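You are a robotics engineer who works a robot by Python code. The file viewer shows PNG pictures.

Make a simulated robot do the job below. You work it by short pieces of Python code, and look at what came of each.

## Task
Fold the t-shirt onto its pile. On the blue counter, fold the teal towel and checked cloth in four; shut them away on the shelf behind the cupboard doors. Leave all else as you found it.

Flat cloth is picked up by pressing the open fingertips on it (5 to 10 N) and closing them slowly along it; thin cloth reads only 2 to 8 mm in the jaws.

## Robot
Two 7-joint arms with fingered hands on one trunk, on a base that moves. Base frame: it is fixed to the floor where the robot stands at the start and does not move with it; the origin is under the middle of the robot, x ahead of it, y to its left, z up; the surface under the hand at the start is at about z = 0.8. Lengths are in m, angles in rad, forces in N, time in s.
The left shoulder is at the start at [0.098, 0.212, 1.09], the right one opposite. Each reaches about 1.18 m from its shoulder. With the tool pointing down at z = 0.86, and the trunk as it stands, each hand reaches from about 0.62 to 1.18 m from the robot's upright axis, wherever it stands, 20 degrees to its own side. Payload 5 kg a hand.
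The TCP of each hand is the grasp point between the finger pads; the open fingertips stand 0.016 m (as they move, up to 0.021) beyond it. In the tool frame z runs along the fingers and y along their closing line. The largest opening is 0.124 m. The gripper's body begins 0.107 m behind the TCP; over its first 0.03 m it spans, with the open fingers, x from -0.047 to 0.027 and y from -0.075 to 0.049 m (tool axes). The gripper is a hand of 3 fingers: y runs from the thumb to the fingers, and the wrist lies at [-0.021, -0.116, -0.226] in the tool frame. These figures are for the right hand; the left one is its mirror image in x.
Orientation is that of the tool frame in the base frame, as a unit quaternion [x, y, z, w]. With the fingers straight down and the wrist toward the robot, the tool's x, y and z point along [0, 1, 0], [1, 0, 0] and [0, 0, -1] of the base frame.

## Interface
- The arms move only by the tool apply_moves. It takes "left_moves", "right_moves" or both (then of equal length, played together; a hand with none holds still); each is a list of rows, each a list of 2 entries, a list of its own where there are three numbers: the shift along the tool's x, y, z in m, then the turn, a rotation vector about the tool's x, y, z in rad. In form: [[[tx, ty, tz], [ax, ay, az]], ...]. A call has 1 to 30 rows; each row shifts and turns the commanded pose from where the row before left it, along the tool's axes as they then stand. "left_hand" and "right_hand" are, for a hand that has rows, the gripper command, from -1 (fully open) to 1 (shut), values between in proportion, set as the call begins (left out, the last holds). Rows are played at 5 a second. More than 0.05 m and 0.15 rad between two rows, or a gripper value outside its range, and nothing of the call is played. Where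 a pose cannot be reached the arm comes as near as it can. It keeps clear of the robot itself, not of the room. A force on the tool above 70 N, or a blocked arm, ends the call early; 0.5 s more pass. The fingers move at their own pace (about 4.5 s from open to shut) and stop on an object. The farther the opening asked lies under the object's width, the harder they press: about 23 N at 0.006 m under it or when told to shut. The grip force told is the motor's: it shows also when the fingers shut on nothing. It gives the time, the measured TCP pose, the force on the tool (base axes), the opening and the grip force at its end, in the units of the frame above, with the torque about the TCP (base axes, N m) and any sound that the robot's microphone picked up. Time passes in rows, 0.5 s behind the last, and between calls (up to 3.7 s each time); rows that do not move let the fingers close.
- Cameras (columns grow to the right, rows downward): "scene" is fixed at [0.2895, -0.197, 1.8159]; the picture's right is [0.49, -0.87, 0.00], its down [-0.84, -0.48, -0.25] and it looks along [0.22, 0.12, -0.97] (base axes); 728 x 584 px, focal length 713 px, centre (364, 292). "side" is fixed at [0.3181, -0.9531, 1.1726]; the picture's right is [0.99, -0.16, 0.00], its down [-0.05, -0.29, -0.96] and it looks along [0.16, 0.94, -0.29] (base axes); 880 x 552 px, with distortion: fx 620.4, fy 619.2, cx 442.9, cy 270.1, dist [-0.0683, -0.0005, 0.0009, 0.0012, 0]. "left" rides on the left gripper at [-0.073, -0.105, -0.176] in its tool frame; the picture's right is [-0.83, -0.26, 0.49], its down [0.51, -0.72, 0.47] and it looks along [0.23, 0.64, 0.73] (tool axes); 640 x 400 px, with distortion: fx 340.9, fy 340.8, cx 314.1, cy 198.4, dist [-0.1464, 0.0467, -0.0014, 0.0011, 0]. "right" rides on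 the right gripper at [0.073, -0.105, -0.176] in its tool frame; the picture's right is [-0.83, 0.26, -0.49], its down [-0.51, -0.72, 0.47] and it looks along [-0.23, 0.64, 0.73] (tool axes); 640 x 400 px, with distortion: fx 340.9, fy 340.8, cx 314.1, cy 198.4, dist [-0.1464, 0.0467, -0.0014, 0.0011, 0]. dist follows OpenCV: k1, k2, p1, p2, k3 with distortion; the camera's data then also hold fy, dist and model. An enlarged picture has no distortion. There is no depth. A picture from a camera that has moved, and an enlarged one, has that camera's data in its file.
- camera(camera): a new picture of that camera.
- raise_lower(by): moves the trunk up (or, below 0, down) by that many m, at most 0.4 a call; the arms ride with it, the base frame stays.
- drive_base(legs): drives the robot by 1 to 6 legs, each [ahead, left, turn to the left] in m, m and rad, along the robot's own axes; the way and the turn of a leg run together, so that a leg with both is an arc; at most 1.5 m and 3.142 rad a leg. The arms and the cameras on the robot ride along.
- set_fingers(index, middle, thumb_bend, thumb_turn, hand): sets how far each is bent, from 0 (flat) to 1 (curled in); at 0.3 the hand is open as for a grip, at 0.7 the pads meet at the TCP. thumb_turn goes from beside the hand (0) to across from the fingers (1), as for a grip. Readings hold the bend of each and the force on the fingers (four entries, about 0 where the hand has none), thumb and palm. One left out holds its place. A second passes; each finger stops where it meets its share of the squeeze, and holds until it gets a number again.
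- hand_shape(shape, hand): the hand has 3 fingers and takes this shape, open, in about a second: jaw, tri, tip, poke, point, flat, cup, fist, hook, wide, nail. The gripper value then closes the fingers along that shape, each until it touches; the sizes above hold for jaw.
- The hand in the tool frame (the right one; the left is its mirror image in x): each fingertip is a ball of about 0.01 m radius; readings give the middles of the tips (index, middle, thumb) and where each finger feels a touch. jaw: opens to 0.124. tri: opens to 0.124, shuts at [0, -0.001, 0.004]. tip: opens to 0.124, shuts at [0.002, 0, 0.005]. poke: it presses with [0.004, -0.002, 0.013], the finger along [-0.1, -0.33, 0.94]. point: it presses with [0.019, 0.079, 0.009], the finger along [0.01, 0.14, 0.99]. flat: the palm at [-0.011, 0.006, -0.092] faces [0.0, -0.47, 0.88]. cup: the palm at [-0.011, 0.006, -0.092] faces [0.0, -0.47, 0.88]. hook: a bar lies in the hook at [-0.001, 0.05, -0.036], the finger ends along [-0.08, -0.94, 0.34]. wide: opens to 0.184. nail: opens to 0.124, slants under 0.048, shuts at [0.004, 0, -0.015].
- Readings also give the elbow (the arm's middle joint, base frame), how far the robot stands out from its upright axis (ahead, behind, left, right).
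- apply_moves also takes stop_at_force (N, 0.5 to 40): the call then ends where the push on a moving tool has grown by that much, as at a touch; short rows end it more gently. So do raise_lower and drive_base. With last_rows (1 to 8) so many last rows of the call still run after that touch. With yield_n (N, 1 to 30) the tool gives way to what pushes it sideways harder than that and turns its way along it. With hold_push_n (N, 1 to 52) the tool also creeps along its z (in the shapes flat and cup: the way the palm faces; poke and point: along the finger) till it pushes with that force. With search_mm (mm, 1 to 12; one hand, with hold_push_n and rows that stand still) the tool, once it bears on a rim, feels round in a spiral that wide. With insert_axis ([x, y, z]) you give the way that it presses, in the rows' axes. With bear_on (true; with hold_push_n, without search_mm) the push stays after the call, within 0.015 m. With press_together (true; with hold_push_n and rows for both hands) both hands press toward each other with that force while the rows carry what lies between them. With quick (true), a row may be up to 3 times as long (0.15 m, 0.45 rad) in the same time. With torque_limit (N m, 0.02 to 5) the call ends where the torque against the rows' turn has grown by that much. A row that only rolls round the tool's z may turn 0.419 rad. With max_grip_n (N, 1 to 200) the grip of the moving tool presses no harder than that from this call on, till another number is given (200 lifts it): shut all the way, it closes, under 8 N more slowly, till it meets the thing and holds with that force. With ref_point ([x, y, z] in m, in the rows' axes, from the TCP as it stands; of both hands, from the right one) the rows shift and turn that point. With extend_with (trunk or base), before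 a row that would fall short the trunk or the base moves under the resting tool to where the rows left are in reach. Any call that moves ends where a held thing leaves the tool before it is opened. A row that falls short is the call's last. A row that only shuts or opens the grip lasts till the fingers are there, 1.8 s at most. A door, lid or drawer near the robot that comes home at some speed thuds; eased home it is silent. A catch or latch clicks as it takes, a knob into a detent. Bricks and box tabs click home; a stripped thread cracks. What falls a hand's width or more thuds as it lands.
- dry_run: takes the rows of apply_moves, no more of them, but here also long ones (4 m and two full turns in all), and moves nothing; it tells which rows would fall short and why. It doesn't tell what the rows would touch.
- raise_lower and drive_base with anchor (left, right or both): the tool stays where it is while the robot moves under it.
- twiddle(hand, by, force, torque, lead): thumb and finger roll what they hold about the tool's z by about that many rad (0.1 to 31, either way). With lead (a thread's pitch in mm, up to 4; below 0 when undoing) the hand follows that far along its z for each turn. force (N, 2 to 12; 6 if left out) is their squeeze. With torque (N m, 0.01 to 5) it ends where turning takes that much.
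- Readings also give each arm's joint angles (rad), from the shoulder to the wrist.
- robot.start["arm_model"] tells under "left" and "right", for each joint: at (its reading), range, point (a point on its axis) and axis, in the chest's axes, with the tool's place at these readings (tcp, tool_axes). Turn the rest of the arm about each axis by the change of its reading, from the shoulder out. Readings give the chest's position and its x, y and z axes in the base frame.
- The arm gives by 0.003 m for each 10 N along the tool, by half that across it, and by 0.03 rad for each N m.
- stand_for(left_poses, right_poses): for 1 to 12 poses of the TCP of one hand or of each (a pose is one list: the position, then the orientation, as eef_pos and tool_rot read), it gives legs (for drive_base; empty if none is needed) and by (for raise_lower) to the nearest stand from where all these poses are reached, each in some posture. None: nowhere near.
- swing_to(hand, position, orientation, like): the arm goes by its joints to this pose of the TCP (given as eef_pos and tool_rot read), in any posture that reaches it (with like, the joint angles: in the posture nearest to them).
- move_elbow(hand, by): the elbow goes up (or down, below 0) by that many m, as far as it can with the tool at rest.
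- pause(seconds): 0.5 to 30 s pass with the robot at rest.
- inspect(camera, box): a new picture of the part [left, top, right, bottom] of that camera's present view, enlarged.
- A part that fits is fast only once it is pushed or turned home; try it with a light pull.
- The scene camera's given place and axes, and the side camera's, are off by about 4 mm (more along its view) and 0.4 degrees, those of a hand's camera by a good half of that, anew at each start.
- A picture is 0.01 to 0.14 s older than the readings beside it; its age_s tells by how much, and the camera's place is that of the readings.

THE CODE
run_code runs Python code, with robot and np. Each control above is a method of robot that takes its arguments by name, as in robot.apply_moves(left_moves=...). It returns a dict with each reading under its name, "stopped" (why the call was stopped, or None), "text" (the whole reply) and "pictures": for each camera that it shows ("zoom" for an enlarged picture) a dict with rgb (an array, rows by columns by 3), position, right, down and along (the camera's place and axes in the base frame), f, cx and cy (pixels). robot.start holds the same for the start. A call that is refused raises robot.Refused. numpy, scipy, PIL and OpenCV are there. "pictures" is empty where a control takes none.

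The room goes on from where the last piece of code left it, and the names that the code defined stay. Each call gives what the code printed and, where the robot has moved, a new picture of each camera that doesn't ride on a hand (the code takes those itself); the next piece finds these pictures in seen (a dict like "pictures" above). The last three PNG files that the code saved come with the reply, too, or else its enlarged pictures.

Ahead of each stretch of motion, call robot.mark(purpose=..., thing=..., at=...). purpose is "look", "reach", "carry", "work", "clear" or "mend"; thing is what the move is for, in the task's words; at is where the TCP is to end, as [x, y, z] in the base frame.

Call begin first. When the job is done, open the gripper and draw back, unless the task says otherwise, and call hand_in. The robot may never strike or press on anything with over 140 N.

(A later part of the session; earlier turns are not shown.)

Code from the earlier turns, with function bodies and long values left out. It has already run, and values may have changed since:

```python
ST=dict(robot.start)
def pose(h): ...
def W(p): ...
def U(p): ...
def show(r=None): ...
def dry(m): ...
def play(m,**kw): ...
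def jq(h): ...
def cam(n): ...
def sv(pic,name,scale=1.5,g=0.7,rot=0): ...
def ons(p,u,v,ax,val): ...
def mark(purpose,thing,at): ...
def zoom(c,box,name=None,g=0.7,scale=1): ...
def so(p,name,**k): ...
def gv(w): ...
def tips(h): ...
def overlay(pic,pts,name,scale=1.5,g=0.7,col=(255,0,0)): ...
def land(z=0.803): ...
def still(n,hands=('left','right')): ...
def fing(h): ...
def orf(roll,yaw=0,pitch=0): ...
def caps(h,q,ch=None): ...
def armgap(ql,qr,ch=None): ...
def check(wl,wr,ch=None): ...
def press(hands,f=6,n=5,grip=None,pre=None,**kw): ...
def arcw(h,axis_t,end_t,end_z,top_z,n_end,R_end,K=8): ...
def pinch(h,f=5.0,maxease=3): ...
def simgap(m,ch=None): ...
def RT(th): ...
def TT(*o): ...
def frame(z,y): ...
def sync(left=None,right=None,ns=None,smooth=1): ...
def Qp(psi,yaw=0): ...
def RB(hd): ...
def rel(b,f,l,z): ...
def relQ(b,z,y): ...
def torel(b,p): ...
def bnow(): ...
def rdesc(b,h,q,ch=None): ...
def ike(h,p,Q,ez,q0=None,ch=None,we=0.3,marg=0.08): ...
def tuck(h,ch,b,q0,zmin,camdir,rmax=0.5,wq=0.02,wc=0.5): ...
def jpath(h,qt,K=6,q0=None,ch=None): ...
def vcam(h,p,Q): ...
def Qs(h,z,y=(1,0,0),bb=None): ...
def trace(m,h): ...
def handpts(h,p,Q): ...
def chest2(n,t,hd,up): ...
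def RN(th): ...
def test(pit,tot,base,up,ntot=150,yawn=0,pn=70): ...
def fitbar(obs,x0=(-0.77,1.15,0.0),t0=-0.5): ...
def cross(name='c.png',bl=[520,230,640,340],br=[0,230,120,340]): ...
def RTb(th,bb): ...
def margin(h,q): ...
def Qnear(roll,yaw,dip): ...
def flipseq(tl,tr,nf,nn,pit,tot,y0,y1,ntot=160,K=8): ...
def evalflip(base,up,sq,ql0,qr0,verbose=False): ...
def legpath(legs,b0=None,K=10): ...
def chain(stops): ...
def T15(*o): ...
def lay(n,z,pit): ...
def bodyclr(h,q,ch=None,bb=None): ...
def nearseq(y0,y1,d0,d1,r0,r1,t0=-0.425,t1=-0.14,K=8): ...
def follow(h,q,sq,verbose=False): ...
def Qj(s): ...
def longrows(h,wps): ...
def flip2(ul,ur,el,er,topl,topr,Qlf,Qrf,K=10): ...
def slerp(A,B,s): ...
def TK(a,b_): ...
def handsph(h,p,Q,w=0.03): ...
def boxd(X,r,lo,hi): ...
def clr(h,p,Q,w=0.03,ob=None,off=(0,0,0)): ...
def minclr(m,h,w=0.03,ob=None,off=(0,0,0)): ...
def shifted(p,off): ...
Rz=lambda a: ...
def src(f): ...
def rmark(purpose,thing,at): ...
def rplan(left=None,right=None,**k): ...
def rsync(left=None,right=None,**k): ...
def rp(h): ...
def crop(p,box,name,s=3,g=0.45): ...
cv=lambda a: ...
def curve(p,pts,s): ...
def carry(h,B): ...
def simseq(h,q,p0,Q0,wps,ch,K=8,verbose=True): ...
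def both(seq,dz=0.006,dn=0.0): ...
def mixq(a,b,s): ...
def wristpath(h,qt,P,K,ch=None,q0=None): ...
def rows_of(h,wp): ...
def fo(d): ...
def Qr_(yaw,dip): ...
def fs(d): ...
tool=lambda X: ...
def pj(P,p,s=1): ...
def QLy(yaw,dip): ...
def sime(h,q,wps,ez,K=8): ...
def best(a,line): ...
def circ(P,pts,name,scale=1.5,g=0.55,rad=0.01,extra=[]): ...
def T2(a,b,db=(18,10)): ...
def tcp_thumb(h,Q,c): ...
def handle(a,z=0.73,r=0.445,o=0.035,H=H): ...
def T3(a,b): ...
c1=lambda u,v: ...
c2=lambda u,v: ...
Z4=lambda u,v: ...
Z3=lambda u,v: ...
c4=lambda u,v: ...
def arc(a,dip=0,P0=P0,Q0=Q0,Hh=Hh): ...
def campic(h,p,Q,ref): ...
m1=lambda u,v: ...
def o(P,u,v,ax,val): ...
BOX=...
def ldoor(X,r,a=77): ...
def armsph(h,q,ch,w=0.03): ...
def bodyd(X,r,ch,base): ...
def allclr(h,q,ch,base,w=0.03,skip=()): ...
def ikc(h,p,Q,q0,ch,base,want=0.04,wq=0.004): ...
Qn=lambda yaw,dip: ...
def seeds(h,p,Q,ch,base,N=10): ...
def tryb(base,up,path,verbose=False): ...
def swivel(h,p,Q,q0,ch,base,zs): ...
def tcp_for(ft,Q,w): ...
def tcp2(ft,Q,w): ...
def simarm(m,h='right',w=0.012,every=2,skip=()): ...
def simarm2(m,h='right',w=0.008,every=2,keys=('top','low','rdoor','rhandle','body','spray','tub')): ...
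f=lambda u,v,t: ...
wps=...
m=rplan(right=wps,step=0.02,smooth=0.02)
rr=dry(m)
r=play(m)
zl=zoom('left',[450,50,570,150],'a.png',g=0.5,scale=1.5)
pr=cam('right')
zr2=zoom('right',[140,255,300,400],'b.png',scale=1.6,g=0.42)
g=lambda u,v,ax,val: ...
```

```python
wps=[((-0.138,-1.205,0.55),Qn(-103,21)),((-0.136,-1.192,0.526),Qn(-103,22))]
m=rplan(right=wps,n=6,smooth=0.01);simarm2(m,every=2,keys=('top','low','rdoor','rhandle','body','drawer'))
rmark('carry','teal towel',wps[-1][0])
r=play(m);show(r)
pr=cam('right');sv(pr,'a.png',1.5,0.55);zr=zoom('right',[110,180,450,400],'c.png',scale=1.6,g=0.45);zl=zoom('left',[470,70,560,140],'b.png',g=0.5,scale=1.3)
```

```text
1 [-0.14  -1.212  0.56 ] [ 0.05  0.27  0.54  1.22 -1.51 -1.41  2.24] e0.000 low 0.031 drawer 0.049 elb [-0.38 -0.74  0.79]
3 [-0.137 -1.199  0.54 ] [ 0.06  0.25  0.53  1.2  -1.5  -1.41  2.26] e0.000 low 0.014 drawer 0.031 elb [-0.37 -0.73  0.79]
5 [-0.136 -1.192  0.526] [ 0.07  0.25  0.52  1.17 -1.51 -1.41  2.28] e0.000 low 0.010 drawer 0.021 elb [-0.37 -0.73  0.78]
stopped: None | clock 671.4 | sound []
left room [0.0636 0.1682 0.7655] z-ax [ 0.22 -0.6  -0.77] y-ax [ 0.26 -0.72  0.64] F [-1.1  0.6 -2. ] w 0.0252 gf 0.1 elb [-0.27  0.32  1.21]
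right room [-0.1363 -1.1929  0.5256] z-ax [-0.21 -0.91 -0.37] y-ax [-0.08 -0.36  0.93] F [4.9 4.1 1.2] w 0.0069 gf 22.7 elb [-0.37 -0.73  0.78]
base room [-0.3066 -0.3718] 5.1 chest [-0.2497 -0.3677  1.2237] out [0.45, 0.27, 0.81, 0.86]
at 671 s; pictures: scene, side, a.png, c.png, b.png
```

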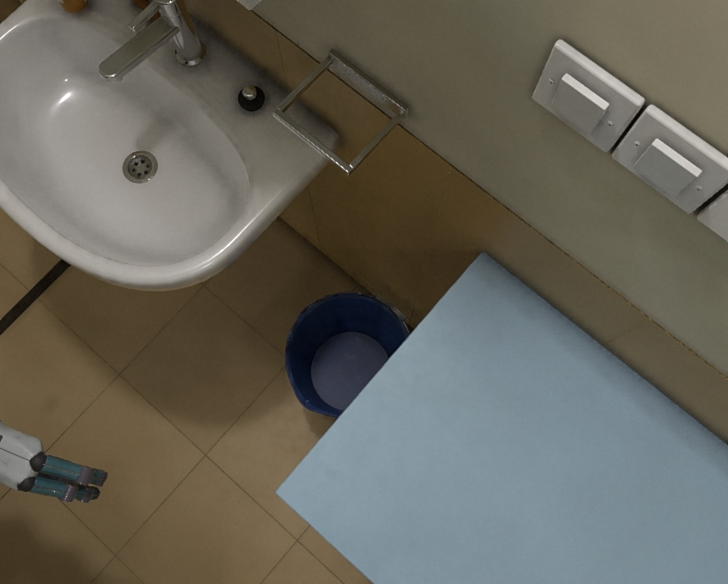

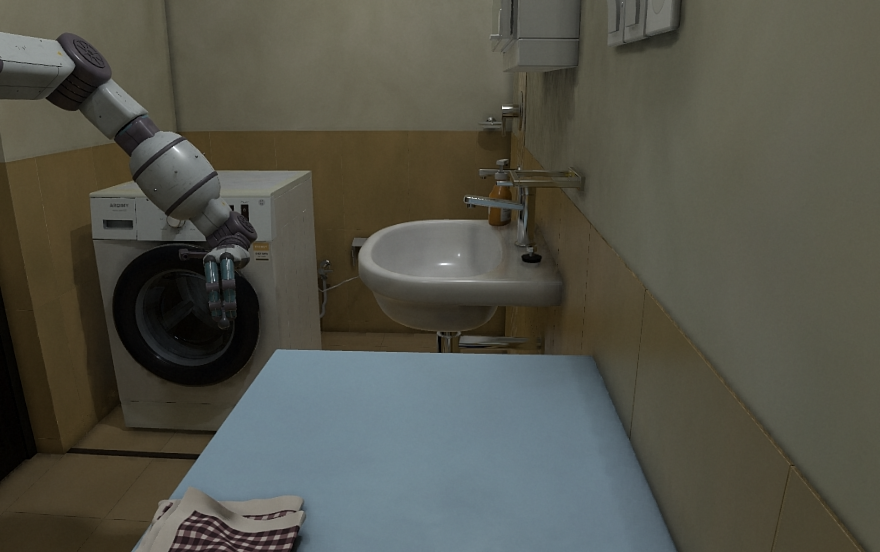

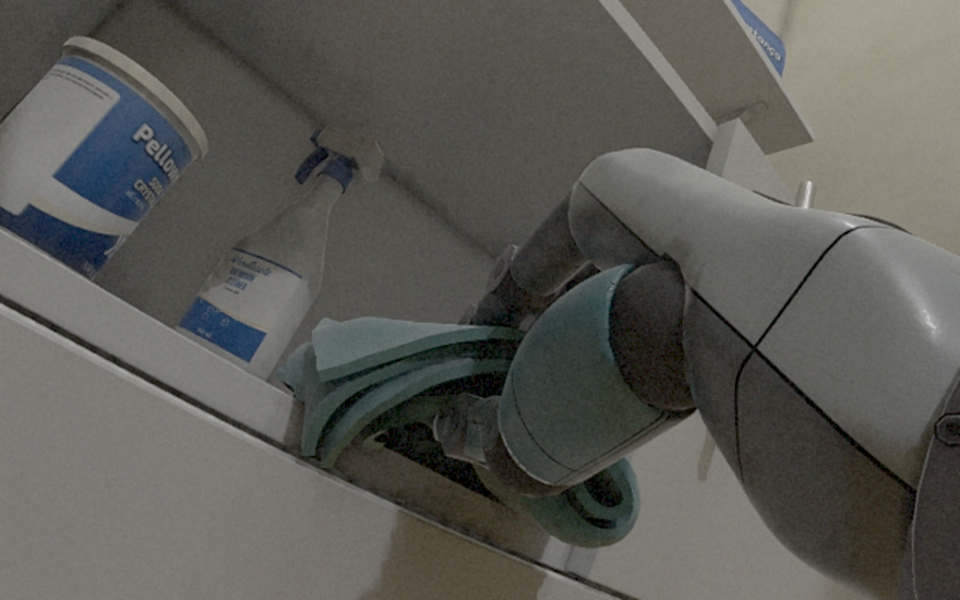

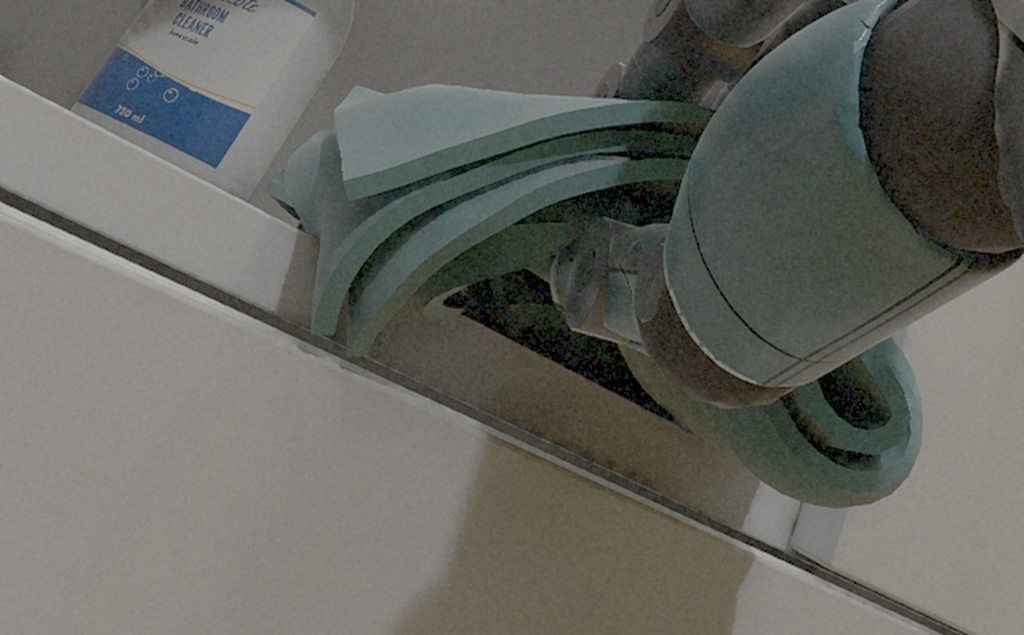

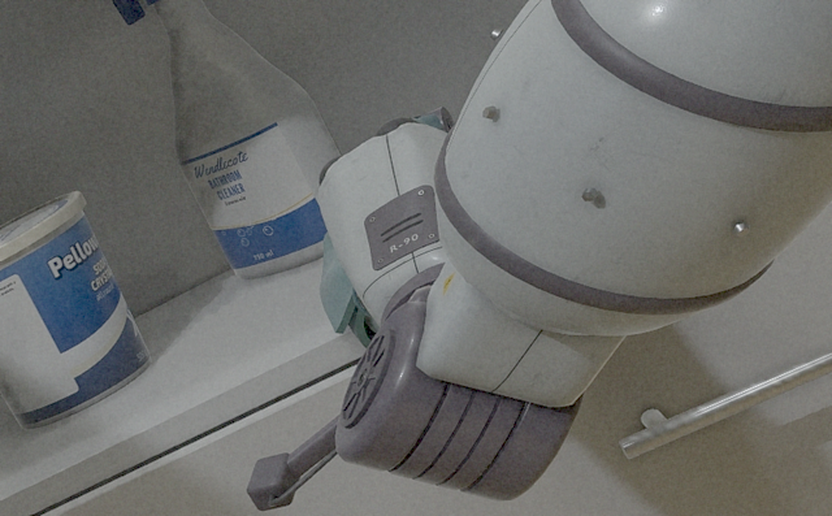

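```python
h=lambda u,v,ax,val:ons(zr,u/1.6,v/1.6,ax,val).round(3)
print('right corner',[h(920,450,1,t) for t in(-1.13,-1.15,-1.17)],'door edge',h(792,550,1,-1.21),h(830,565,1,-1.19))
print('left near corners',TT((zr,347/1.6,198/1.6),(zl,335/1.3,330/1.3)))
print('far left',[h(270,190,1,t) for t in(-1.36,-1.42)],'spray right',h(250,197,1,-1.48))
print('shelf edge',h(0,75,1,-1.219),h(295,228,1,-1.219),h(690,432,1,-1.219))
BOX['low']=([-0.71,-1.6,0.0],[0.24,-1.21,0.494]);BOX['drawer']=([-0.71,-1.21,0.0],[0.24,-1.187,0.474])
wps=[((-0.136,-1.235,0.528),Qn(-102,27)),((-0.139,-1.28,0.528),Qn(-101,32)),((-0.162,-1.298,0.526),Qn(-101,34)),((-0.185,-1.303,0.524),Qn(-101,35))]
m=rplan(right=wps,step=0.013,smooth=0.012);simarm2(m,every=1,keys=('low','rdoor','rhandle','body','drawer'))
```

```text
right corner [array([-0.18 , -1.13 ,  0.509]), array([-0.207, -1.15 ,  0.511]), array([-0.233, -1.17 ,  0.514])] door edge [-0.247 -1.21   0.476] [-0.24  -1.19   0.478]
left near corners (array([-0.0632, -1.1595,  0.5022]), [0.0014, 0.0014])
far left [array([-0.097, -1.36 ,  0.502]), array([-0.11 , -1.42 ,  0.503])] spray right [-0.117 -1.48   0.497]
shelf edge [-0.011 -1.219  0.494] [-0.075 -1.219  0.493] [-0.202 -1.219  0.492]
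0 [-0.136 -1.198  0.526] [ 0.07  0.26  0.52  1.17 -1.5  -1.4   2.28] e0.000 low 0.011 drawer 0.025 elb [-0.37 -0.73  0.79]
1 [-0.136 -1.208  0.526] [ 0.07  0.27  0.53  1.17 -1.48 -1.37  2.27] e0.000 low 0.008 drawer 0.023 elb [-0.37 -0.73  0.79]
2 [-0.136 -1.22   0.527] [ 0.06  0.28  0.54  1.18 -1.45 -1.34  2.26] e0.000 low 0.008 drawer 0.024 elb [-0.37 -0.74  0.79]
3 [-0.136 -1.232  0.528] [ 0.06  0.29  0.55  1.18 -1.42 -1.3   2.25] e0.000 low 0.006 drawer 0.026 elb [-0.37 -0.75  0.79]
4 [-0.137 -1.244  0.528] [ 0.05  0.3   0.56  1.18 -1.4  -1.27  2.24] e0.000 low 0.007 drawer 0.026 elb [-0.37 -0.75  0.8 ]
5 [-0.137 -1.256  0.528] [ 0.05  0.32  0.57  1.17 -1.37 -1.24  2.23] e0.000 low 0.007 drawer 0.028 elb [-0.37 -0.76  0.8 ]
6 [-0.138 -1.268  0.528] [ 0.05  0.33  0.59  1.17 -1.34 -1.21  2.23] e0.000 low 0.008 drawer 0.029 elb [-0.37 -0.77  0.8 ]
7 [-0.142 -1.279  0.528] [ 0.04  0.34  0.6   1.16 -1.32 -1.18  2.22] e0.000 low 0.008 drawer 0.029 elb [-0.37 -0.77  0.8 ]
8 [-0.149 -1.288  0.527] [ 0.03  0.35  0.61  1.15 -1.3  -1.15  2.22] e0.000 low 0.008 rdoor 0.057 drawer 0.030 elb [-0.37 -0.78  0.81]
9 [-0.159 -1.295  0.526] [ 0.02  0.36  0.62  1.15 -1.28 -1.13  2.23] e0.000 low 0.008 rdoor 0.047 drawer 0.031 elb [-0.38 -0.78  0.81]
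10 [-0.17  -1.299  0.525] [ 0.    0.36  0.63  1.15 -1.27 -1.11  2.23] e0.000 low 0.007 rdoor 0.036 drawer 0.031 elb [-0.38 -0.78  0.81]
11 [-0.18  -1.302  0.524] [-0.01  0.36  0.63  1.15 -1.26 -1.1   2.24] e0.000 low 0.006 rdoor 0.026 drawer 0.031 elb [-0.39 -0.78  0.82]
12 [-0.185 -1.303  0.524] [-0.02  0.36  0.64  1.15 -1.26 -1.09  2.24] e0.000 low 0.006 rdoor 0.021 rhandle 0.060 drawer 0.031 elb [-0.39 -0.78  0.82]
at 671 s; pictures: none, as the robot has not moved
```

```python
wps=[((-0.135,-1.235,0.528),Qn(-103,27)),((-0.138,-1.28,0.528),Qn(-103,32)),((-0.162,-1.298,0.526),Qn(-103,34)),((-0.19,-1.303,0.524),Qn(-103,35))]
m=rplan(right=wps,step=0.013,smooth=0.012)
rmark('carry','teal towel',wps[-1][0]);F0=U(ST['right_ft_force'])
r=play(m);show(r)
pr=cam('right');sv(pr,'a.png',1.5,0.55);zr=zoom('right',[110,140,450,380],'c.png',scale=1.6,g=0.45);zl=zoom('left',[470,70,560,140],'b.png',g=0.5,scale=1.3)
```

```text
stopped: None | clock 674.8 | sound []
left room [0.0636 0.1682 0.7655] z-ax [ 0.22 -0.6  -0.77] y-ax [ 0.26 -0.72  0.64] F [-1.2  0.5 -2.1] w 0.0252 gf 0.1 elb [-0.27  0.32  1.21]
right room [-0.1901 -1.3026  0.5235] z-ax [-0.19 -0.8  -0.57] y-ax [-0.13 -0.55  0.82] F [4.2 3.6 0.7] w 0.0057 gf 23.3 elb [-0.39 -0.78  0.81]
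base room [-0.3066 -0.3718] 5.1 chest [-0.2497 -0.3676  1.2237] out [0.45, 0.27, 0.81, 0.97]
at 675 s; pictures: scene, side, a.png, c.png, b.png
```

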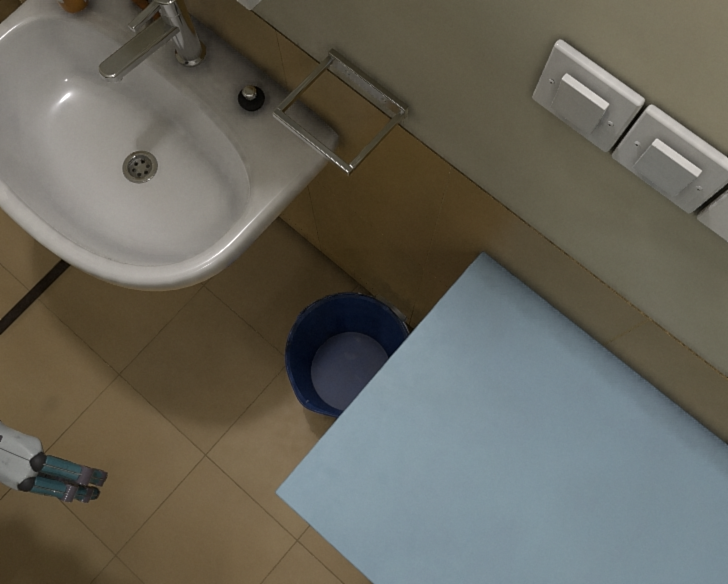

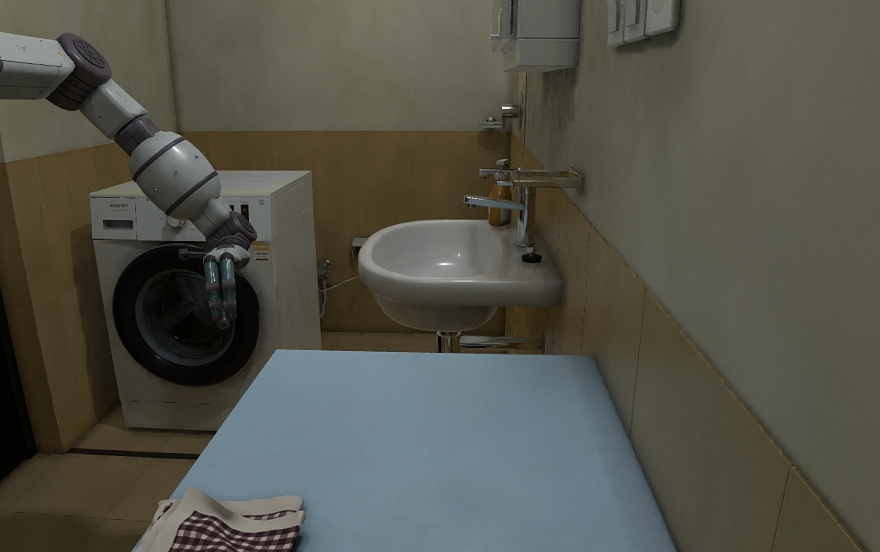

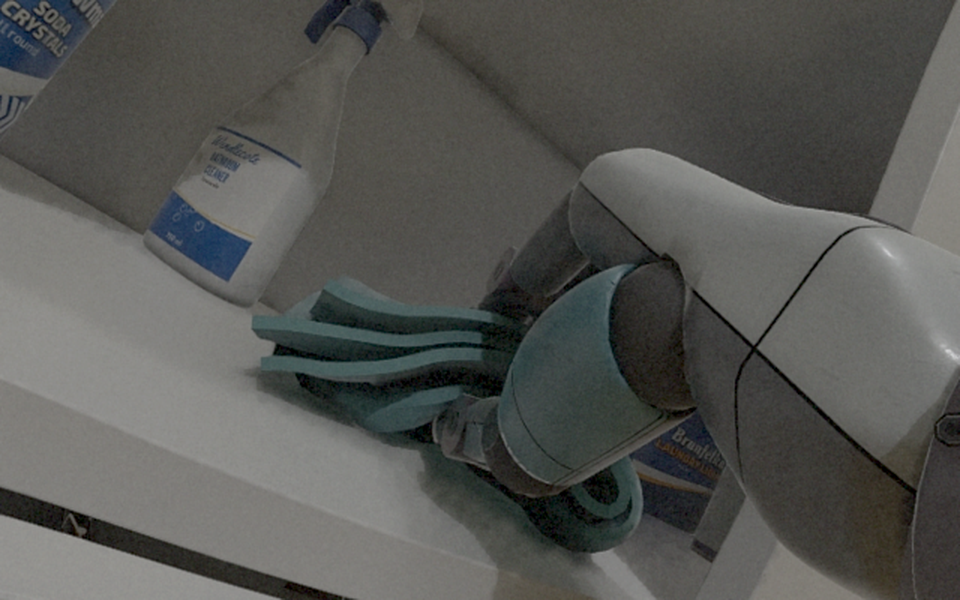

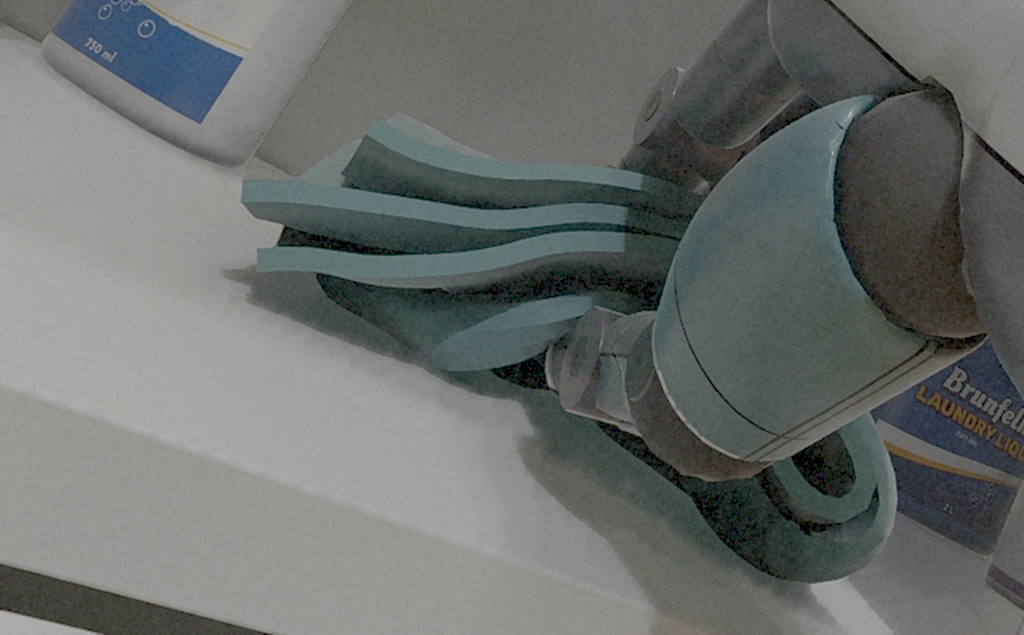

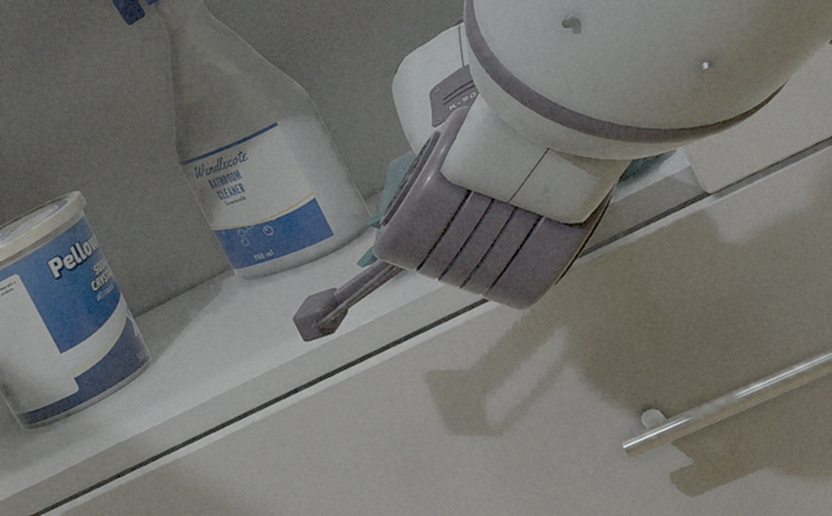

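```python
zr2=zoom('right',[160,190,340,310],'b.png',scale=1.6,g=0.42)
h=lambda u,v,ax,val:ons(zr,u/1.6,v/1.6,ax,val).round(3)
print(U(zr['position']))
print('shelf edge',h(0,385,1,-1.219),h(500,555,1,-1.219))
print('L3 corner shadow',h(222,270,2,0.492),'fold low',h(445,368,2,0.497),h(320,280,2,0.497),'right low',h(800,582,2,0.498),h(700,505,2,0.498))
print('spray R',h(240,167,2,0.492),'spray L',h(45,55,2,0.492),'door inner corner',h(988,585,2,0.478))
print('L2 corner',TT((zr,243/1.6,190/1.6),(zl,369/1.3,222/1.3)))
```

```text
[-0.0732 -1.12    0.5377]
shelf edge [-0.076 -1.219  0.495] [-0.14  -1.219  0.495]
L3 corner shadow [-0.104 -1.318  0.492] fold low [-0.154 -1.296  0.497] [-0.127 -1.328  0.497] right low [-0.226 -1.244  0.498] [-0.215 -1.269  0.498]
spray R [-0.117 -1.501  0.492] spray L [-0.031 -1.546  0.492] door inner corner [-0.601 -1.429  0.478]
L2 corner (array([-0.1066, -1.3879,  0.5032]), [0.0036, 0.0036])
at 675 s; pictures: b.png
```

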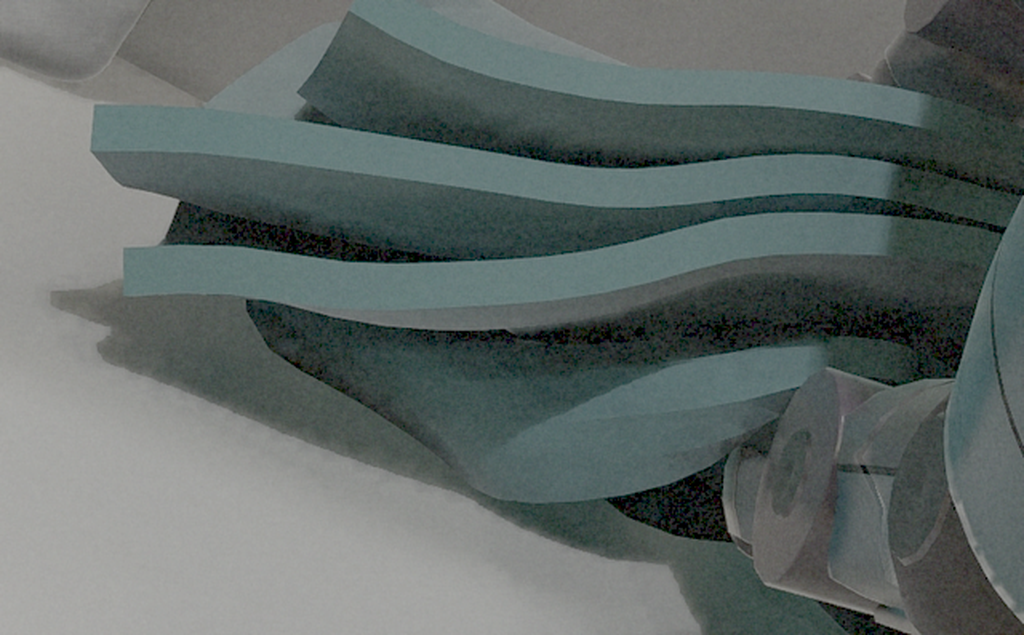

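```python
T=U(np.array(tips('right')));print(T.round(4));th0=T[2]
Qs=Qn(-101,35)
def tcp_th(th,Q,w): return np.array(th)-U(Q.apply([0,-(0.0115+w/2),0.004]))
print(tcp_th(th0,pose('right')[1],0.004)-rp('right'))
wps=[]
for k in range(1,7):
    w=min(0.004+0.0055*k,0.034);wps.append((W(tcp_th((th0[0],th0[1]-0.0007*k,0.5095),Qs,w)),Qs))
for k in range(1,7):
    wps.append((W(tcp_th((th0[0]+0.0095*k,th0[1]-0.0042-0.001*k,0.5085),Qs,0.034)),Qs))
m={'right_moves':rows_of('right',wps)}
p,Q=wps[-1];print(clr('right',p,Q,0.034,{k:BOX[k] for k in('low','rdoor','drawer')}),U(p).round(3))
rmark('clear','teal towel',U(p))
r=play(m,right_hand=gv(0.036));show(r);print(U(np.array(tips('right'))).round(4),ST['right_finger forces'])
pr=cam('right');sv(pr,'a.png',1.5,0.55);zr=zoom('right',[130,170,450,380],'c.png',scale=1.6,g=0.45)
```

```text
[[-0.1845 -1.3162  0.5316]
 [-0.2077 -1.3087  0.5304]
 [-0.1871 -1.2997  0.5127]]
[ 0.0019 -0.0014  0.0025]
{'low': 0.005, 'rdoor': 0.075, 'drawer': 0.043} [-0.133 -1.323  0.534]
stopped: None | clock 677.9 | sound []
left room [0.0637 0.1682 0.7655] z-ax [ 0.22 -0.6  -0.77] y-ax [ 0.26 -0.72  0.64] F [-1.1  0.6 -2. ] w 0.0252 gf 0.0 elb [-0.27  0.32  1.21]
right room [-0.1327 -1.3222  0.5344] z-ax [-0.15 -0.8  -0.58] y-ax [-0.11 -0.57  0.82] F [3.9 3.8 0.7] w 0.0344 gf 0.1 elb [-0.36 -0.8   0.81]
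base room [-0.3066 -0.3718] 5.1 chest [-0.2497 -0.3676  1.2237] out [0.45, 0.27, 0.81, 1.0]
[[-0.1284 -1.3441  0.5532]
 [-0.1519 -1.339   0.5537]
 [-0.1308 -1.3083  0.5077]] [0.1, 0.0, 0.0, 0.0, 0.0, 0.1]
at 678 s; pictures: scene, side, a.png, c.png
```

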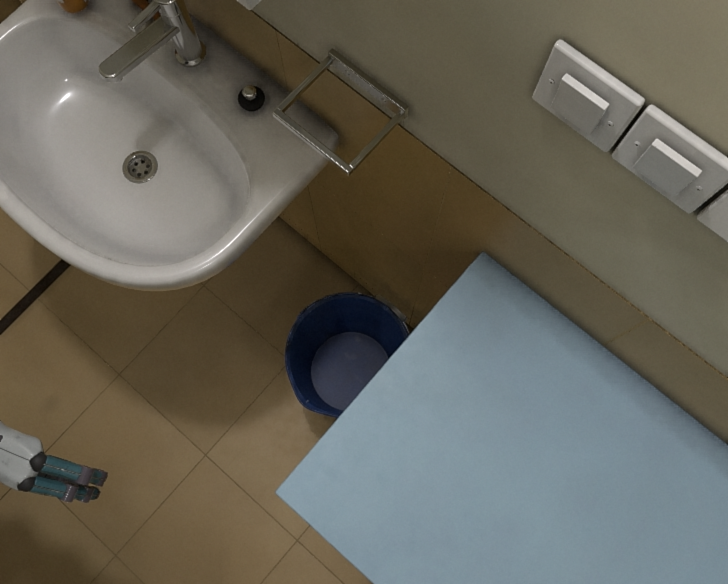

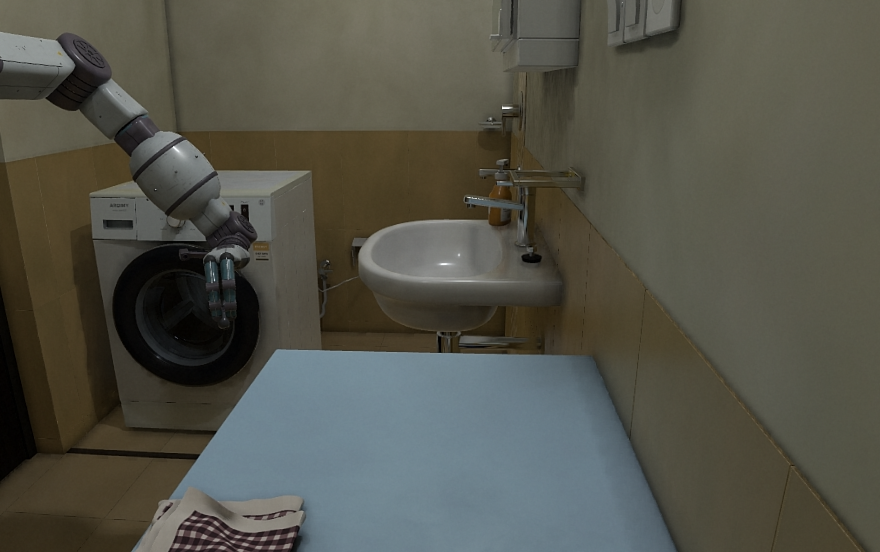

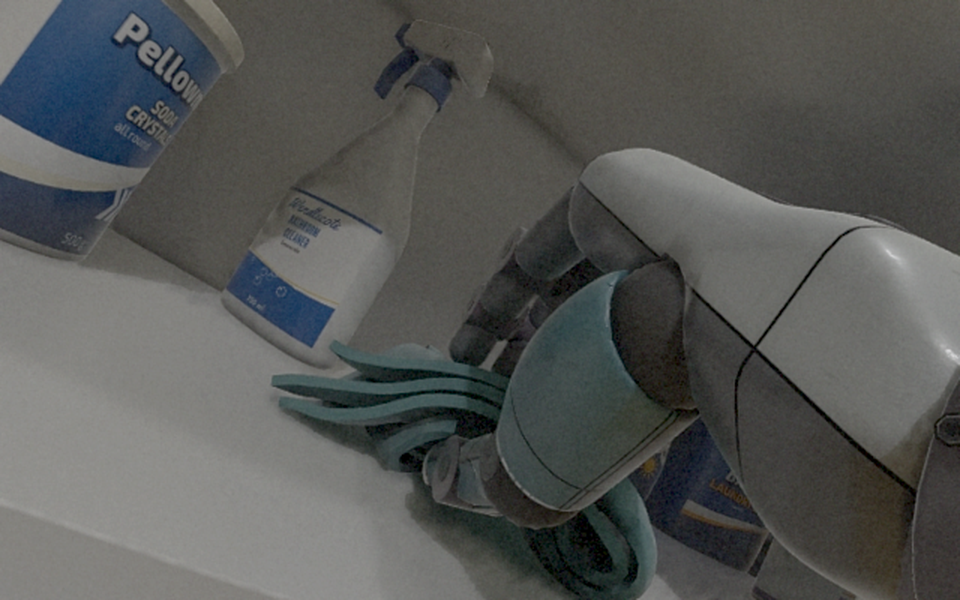

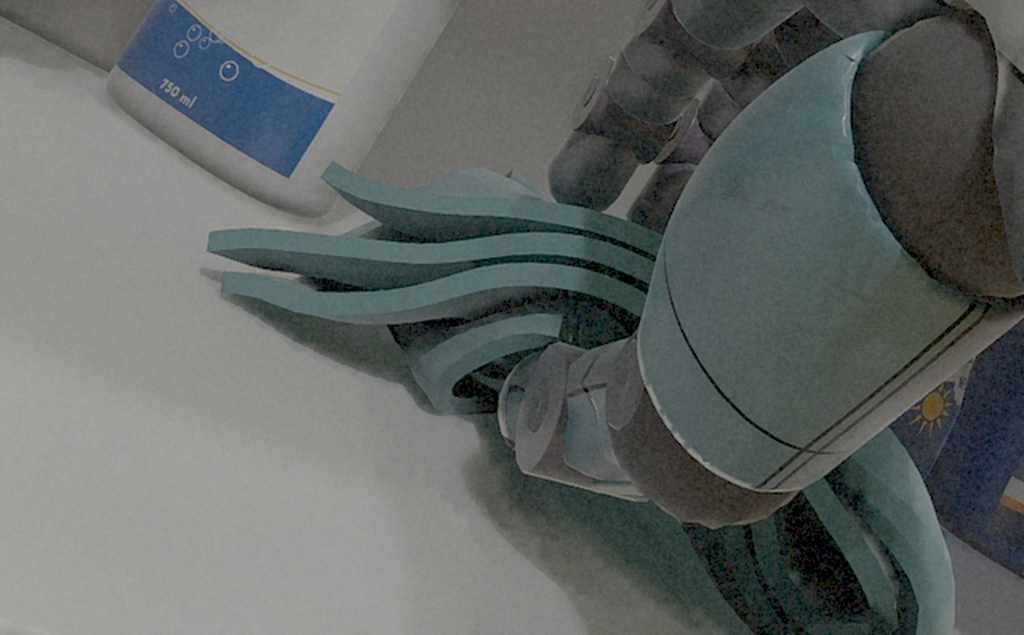

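```python
h=lambda u,v,ax,val:ons(zr,u/1.6,v/1.6,ax,val).round(3)
g=lambda u,v,ax,val:ons(pr,u/1.5,v/1.5,ax,val).round(3)
print(U(zr['position']))
print('shelf edge',g(0,497,1,-1.219),g(250,598,1,-1.219))
print('shadow tip',h(200,270,2,0.493),'curl low',h(440,412,2,0.497),h(388,328,2,0.497),'roll low',g(600,600,2,0.498),g(535,545,2,0.498),'roll right',g(655,545,2,0.515))
print('spray R',h(315,220,2,0.493),'tub bottom',g(80,262,2,0.493),g(0,243,2,0.493))
zl=zoom('left',[470,70,560,140],'b.png',g=0.5,scale=1.3);zr2=zoom('right',[230,240,450,400],'c.png',scale=1.6,g=0.42)
```

```text
[-0.0245 -1.1347  0.5504]
shelf edge [-0.013 -1.219  0.497] [-0.054 -1.219  0.494]
shadow tip [-0.064 -1.353  0.493] curl low [-0.112 -1.313  0.497] [-0.111 -1.358  0.497] roll low [-0.181 -1.257  0.498] [-0.171 -1.289  0.498] roll right [-0.246 -1.297  0.515]
spray R [-0.111 -1.475  0.493] tub bottom [ 0.037 -1.418  0.493] [ 0.057 -1.378  0.493]
at 678 s; pictures: b.png, c.png
```

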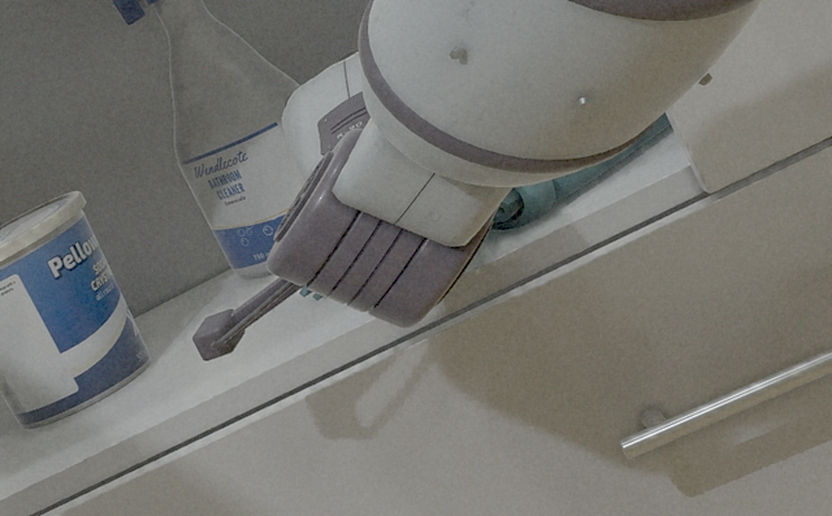

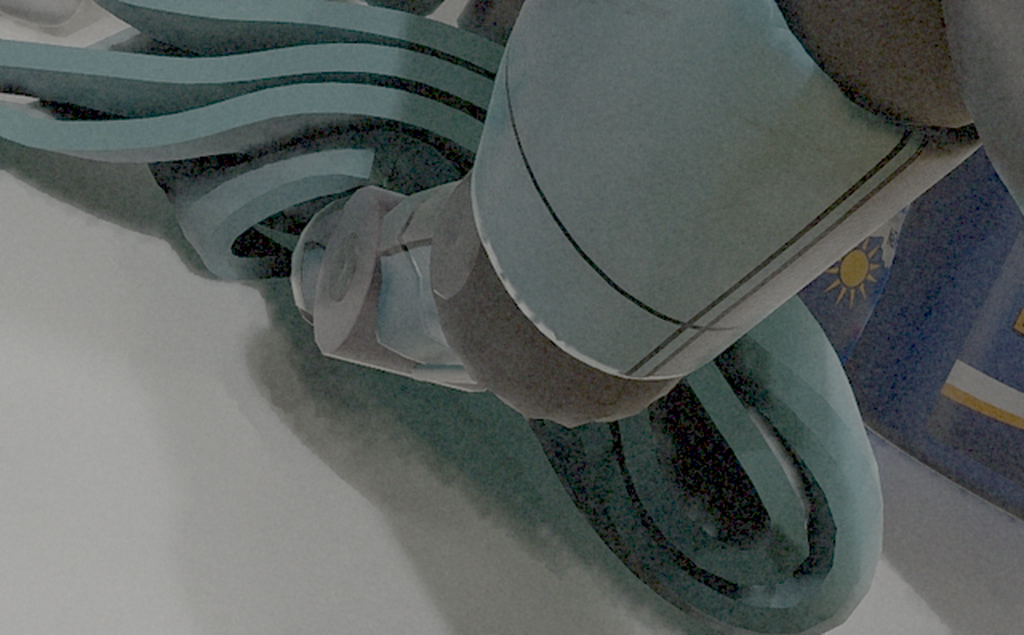

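```python
f=lambda u,v,z:ons(zl,u/1.3,v/1.3,2,z).round(3)
for z in(0.488,0.495):print(z,f(520,230,z),f(590,196,z),f(670,140,z),'shelf edge',f(250,375,z),f(680,170,z))
Qa=Qn(-101,35);p=rp('right')
w1=[((p[0]-0.002,p[1]-0.004,0.530),Qa),((p[0]-0.003,p[1]-0.002,0.528),Qa)]
w2=[((p[0]-0.006,p[1],0.565),Qn(-101,28)),((p[0]-0.018,p[1]+0.002,0.578),Qn(-100,24))]
print(p)
```

```text
0.488 [-0.165 -1.246  0.488] [-0.201 -1.243  0.488] [-0.248 -1.281  0.488] shelf edge [-0.012 -1.222  0.488] [-0.237 -1.2    0.488]
0.495 [-0.163 -1.214  0.495] [-0.198 -1.212  0.495] [-0.245 -1.249  0.495] shelf edge [-0.014 -1.191  0.495] [-0.234 -1.169  0.495]
[-0.1327 -1.3222  0.5344]
at 678 s; pictures: none, as the robot has not moved
```

```python
rmark('mend','teal towel',w2[-1][0])
m=rsync(right=[((p[0]-0.001,p[1]-0.004,0.531),Qa),((p[0]-0.001,p[1]+0.002,0.524),Qa),((p[0]-0.001,p[1]+0.002,0.524),Qa)],ns=[2,4,2],smooth=0)
r=play(m,right_hand=1);print(ST['right_grip_width'],ST['right_finger_force'],U(np.array(tips('right'))).round(4))
m=rplan(right=[((p[0]-0.004,p[1]+0.004,0.555),Qn(-101,29)),((p[0]-0.012,p[1]+0.008,0.578),Qn(-100,24))],n=5,smooth=0.01)
r=play(m);show(r)
pr=cam('right');sv(pr,'a.png',1.5,0.55);zr=zoom('right',[150,190,450,400],'c.png',scale=1.6,g=0.42)
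```

```text
0.0 22.6 [[-0.1285 -1.3332  0.5302]
 [-0.1519 -1.3281  0.5294]
 [-0.133  -1.3176  0.51  ]]
stopped: None | clock 681.4 | sound []
left room [0.0635 0.1682 0.7655] z-ax [ 0.22 -0.6  -0.77] y-ax [ 0.26 -0.72  0.64] F [-1.1  0.6 -2. ] w 0.0252 gf 0.1 elb [-0.27  0.32  1.21]
right room [-0.1449 -1.3132  0.578 ] z-ax [-0.16 -0.9  -0.4 ] y-ax [-0.07 -0.4   0.92] F [4.6 4.4 0.5] w 0.0 gf 23.2 elb [-0.37 -0.8   0.82]
base room [-0.3066 -0.3718] 5.1 chest [-0.2499 -0.3676  1.2237] out [0.45, 0.27, 0.81, 0.98]
at 682 s; pictures: scene, side, a.png, c.png
```

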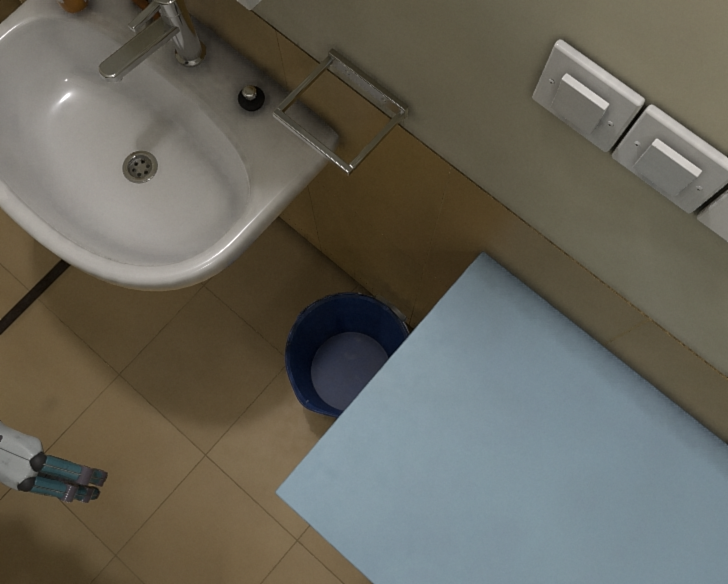

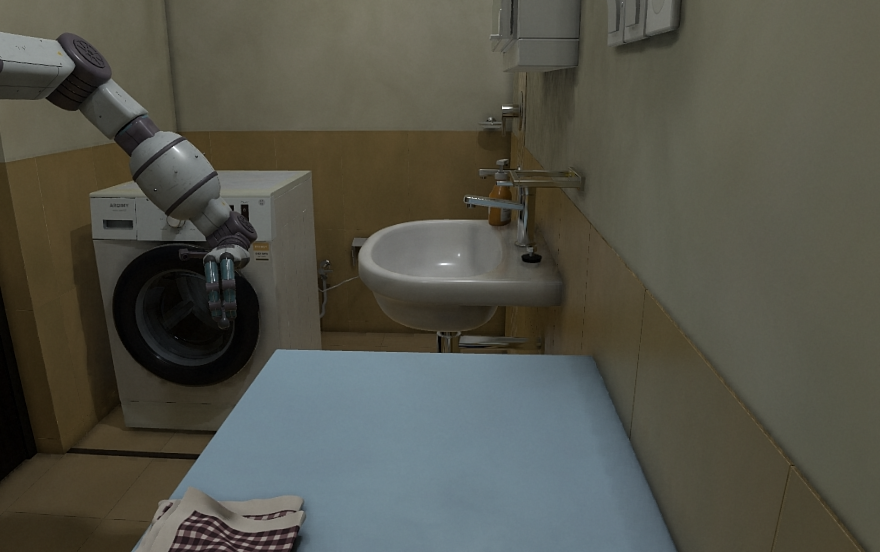

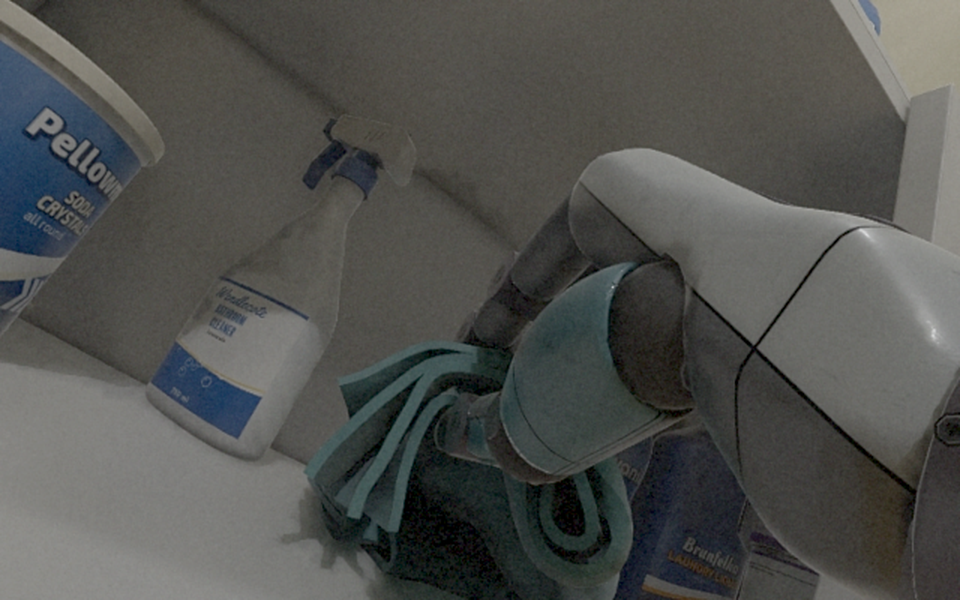

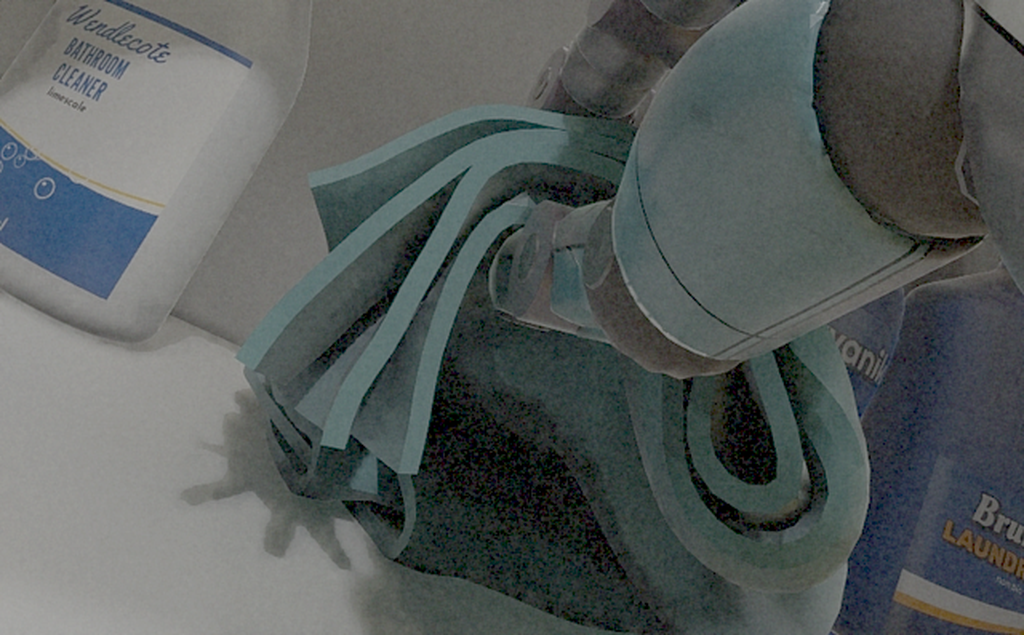

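```python
BOX['rdoor']=([-0.71,-1.212,0.475],[-0.238,-1.187,0.812]);BOX['rhandle']=([-0.29,-1.19,0.60],[-0.272,-1.148,0.772])
wps=[((-0.146,-1.312,0.555),Qn(-100,27)),((-0.175,-1.309,0.542),Qn(-101,31)),((-0.206,-1.305,0.525),Qn(-102,35))]
m=rplan(right=wps,n=9,smooth=0.008);simarm2(m,w=0.002,every=3,keys=('low','rdoor','rhandle','body','drawer'))
rmark('mend','teal towel',wps[-1][0])
r=play(m);show(r)
pr=cam('right');sv(pr,'a.png',1.5,0.55);zr=zoom('right',[130,160,450,380],'c.png',scale=1.6,g=0.42)
```

```text
2 [-0.151 -1.311  0.553] [ 0.03  0.39  0.6   1.11 -1.36 -1.18  2.28] e0.000 low 0.028 drawer 0.048 elb [-0.37 -0.79  0.81]
5 [-0.183 -1.308  0.538] [-0.01  0.37  0.63  1.14 -1.3  -1.13  2.26] e0.000 low 0.020 rdoor 0.033 drawer 0.040 elb [-0.39 -0.78  0.82]
8 [-0.206 -1.305  0.525] [-0.04  0.35  0.65  1.15 -1.25 -1.09  2.25] e0.000 low 0.009 rdoor 0.010 rhandle 0.047 drawer 0.032 elb [-0.4  -0.78  0.82]
stopped: None | clock 683.8 | sound []
left room [0.0635 0.1683 0.7654] z-ax [ 0.22 -0.6  -0.77] y-ax [ 0.26 -0.72  0.64] F [-1.1  0.6 -2. ] w 0.0252 gf 0.2 elb [-0.27  0.32  1.21]
right room [-0.2059 -1.3053  0.5255] z-ax [-0.17 -0.8  -0.57] y-ax [-0.12 -0.56  0.82] F [4.7 3.6 1.7] w 0.0 gf 22.4 elb [-0.4  -0.78  0.82]
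base room [-0.3067 -0.3718] 5.1 chest [-0.25   -0.3675  1.2237] out [0.45, 0.27, 0.81, 0.97]
at 684 s; pictures: scene, side, a.png, c.png
```

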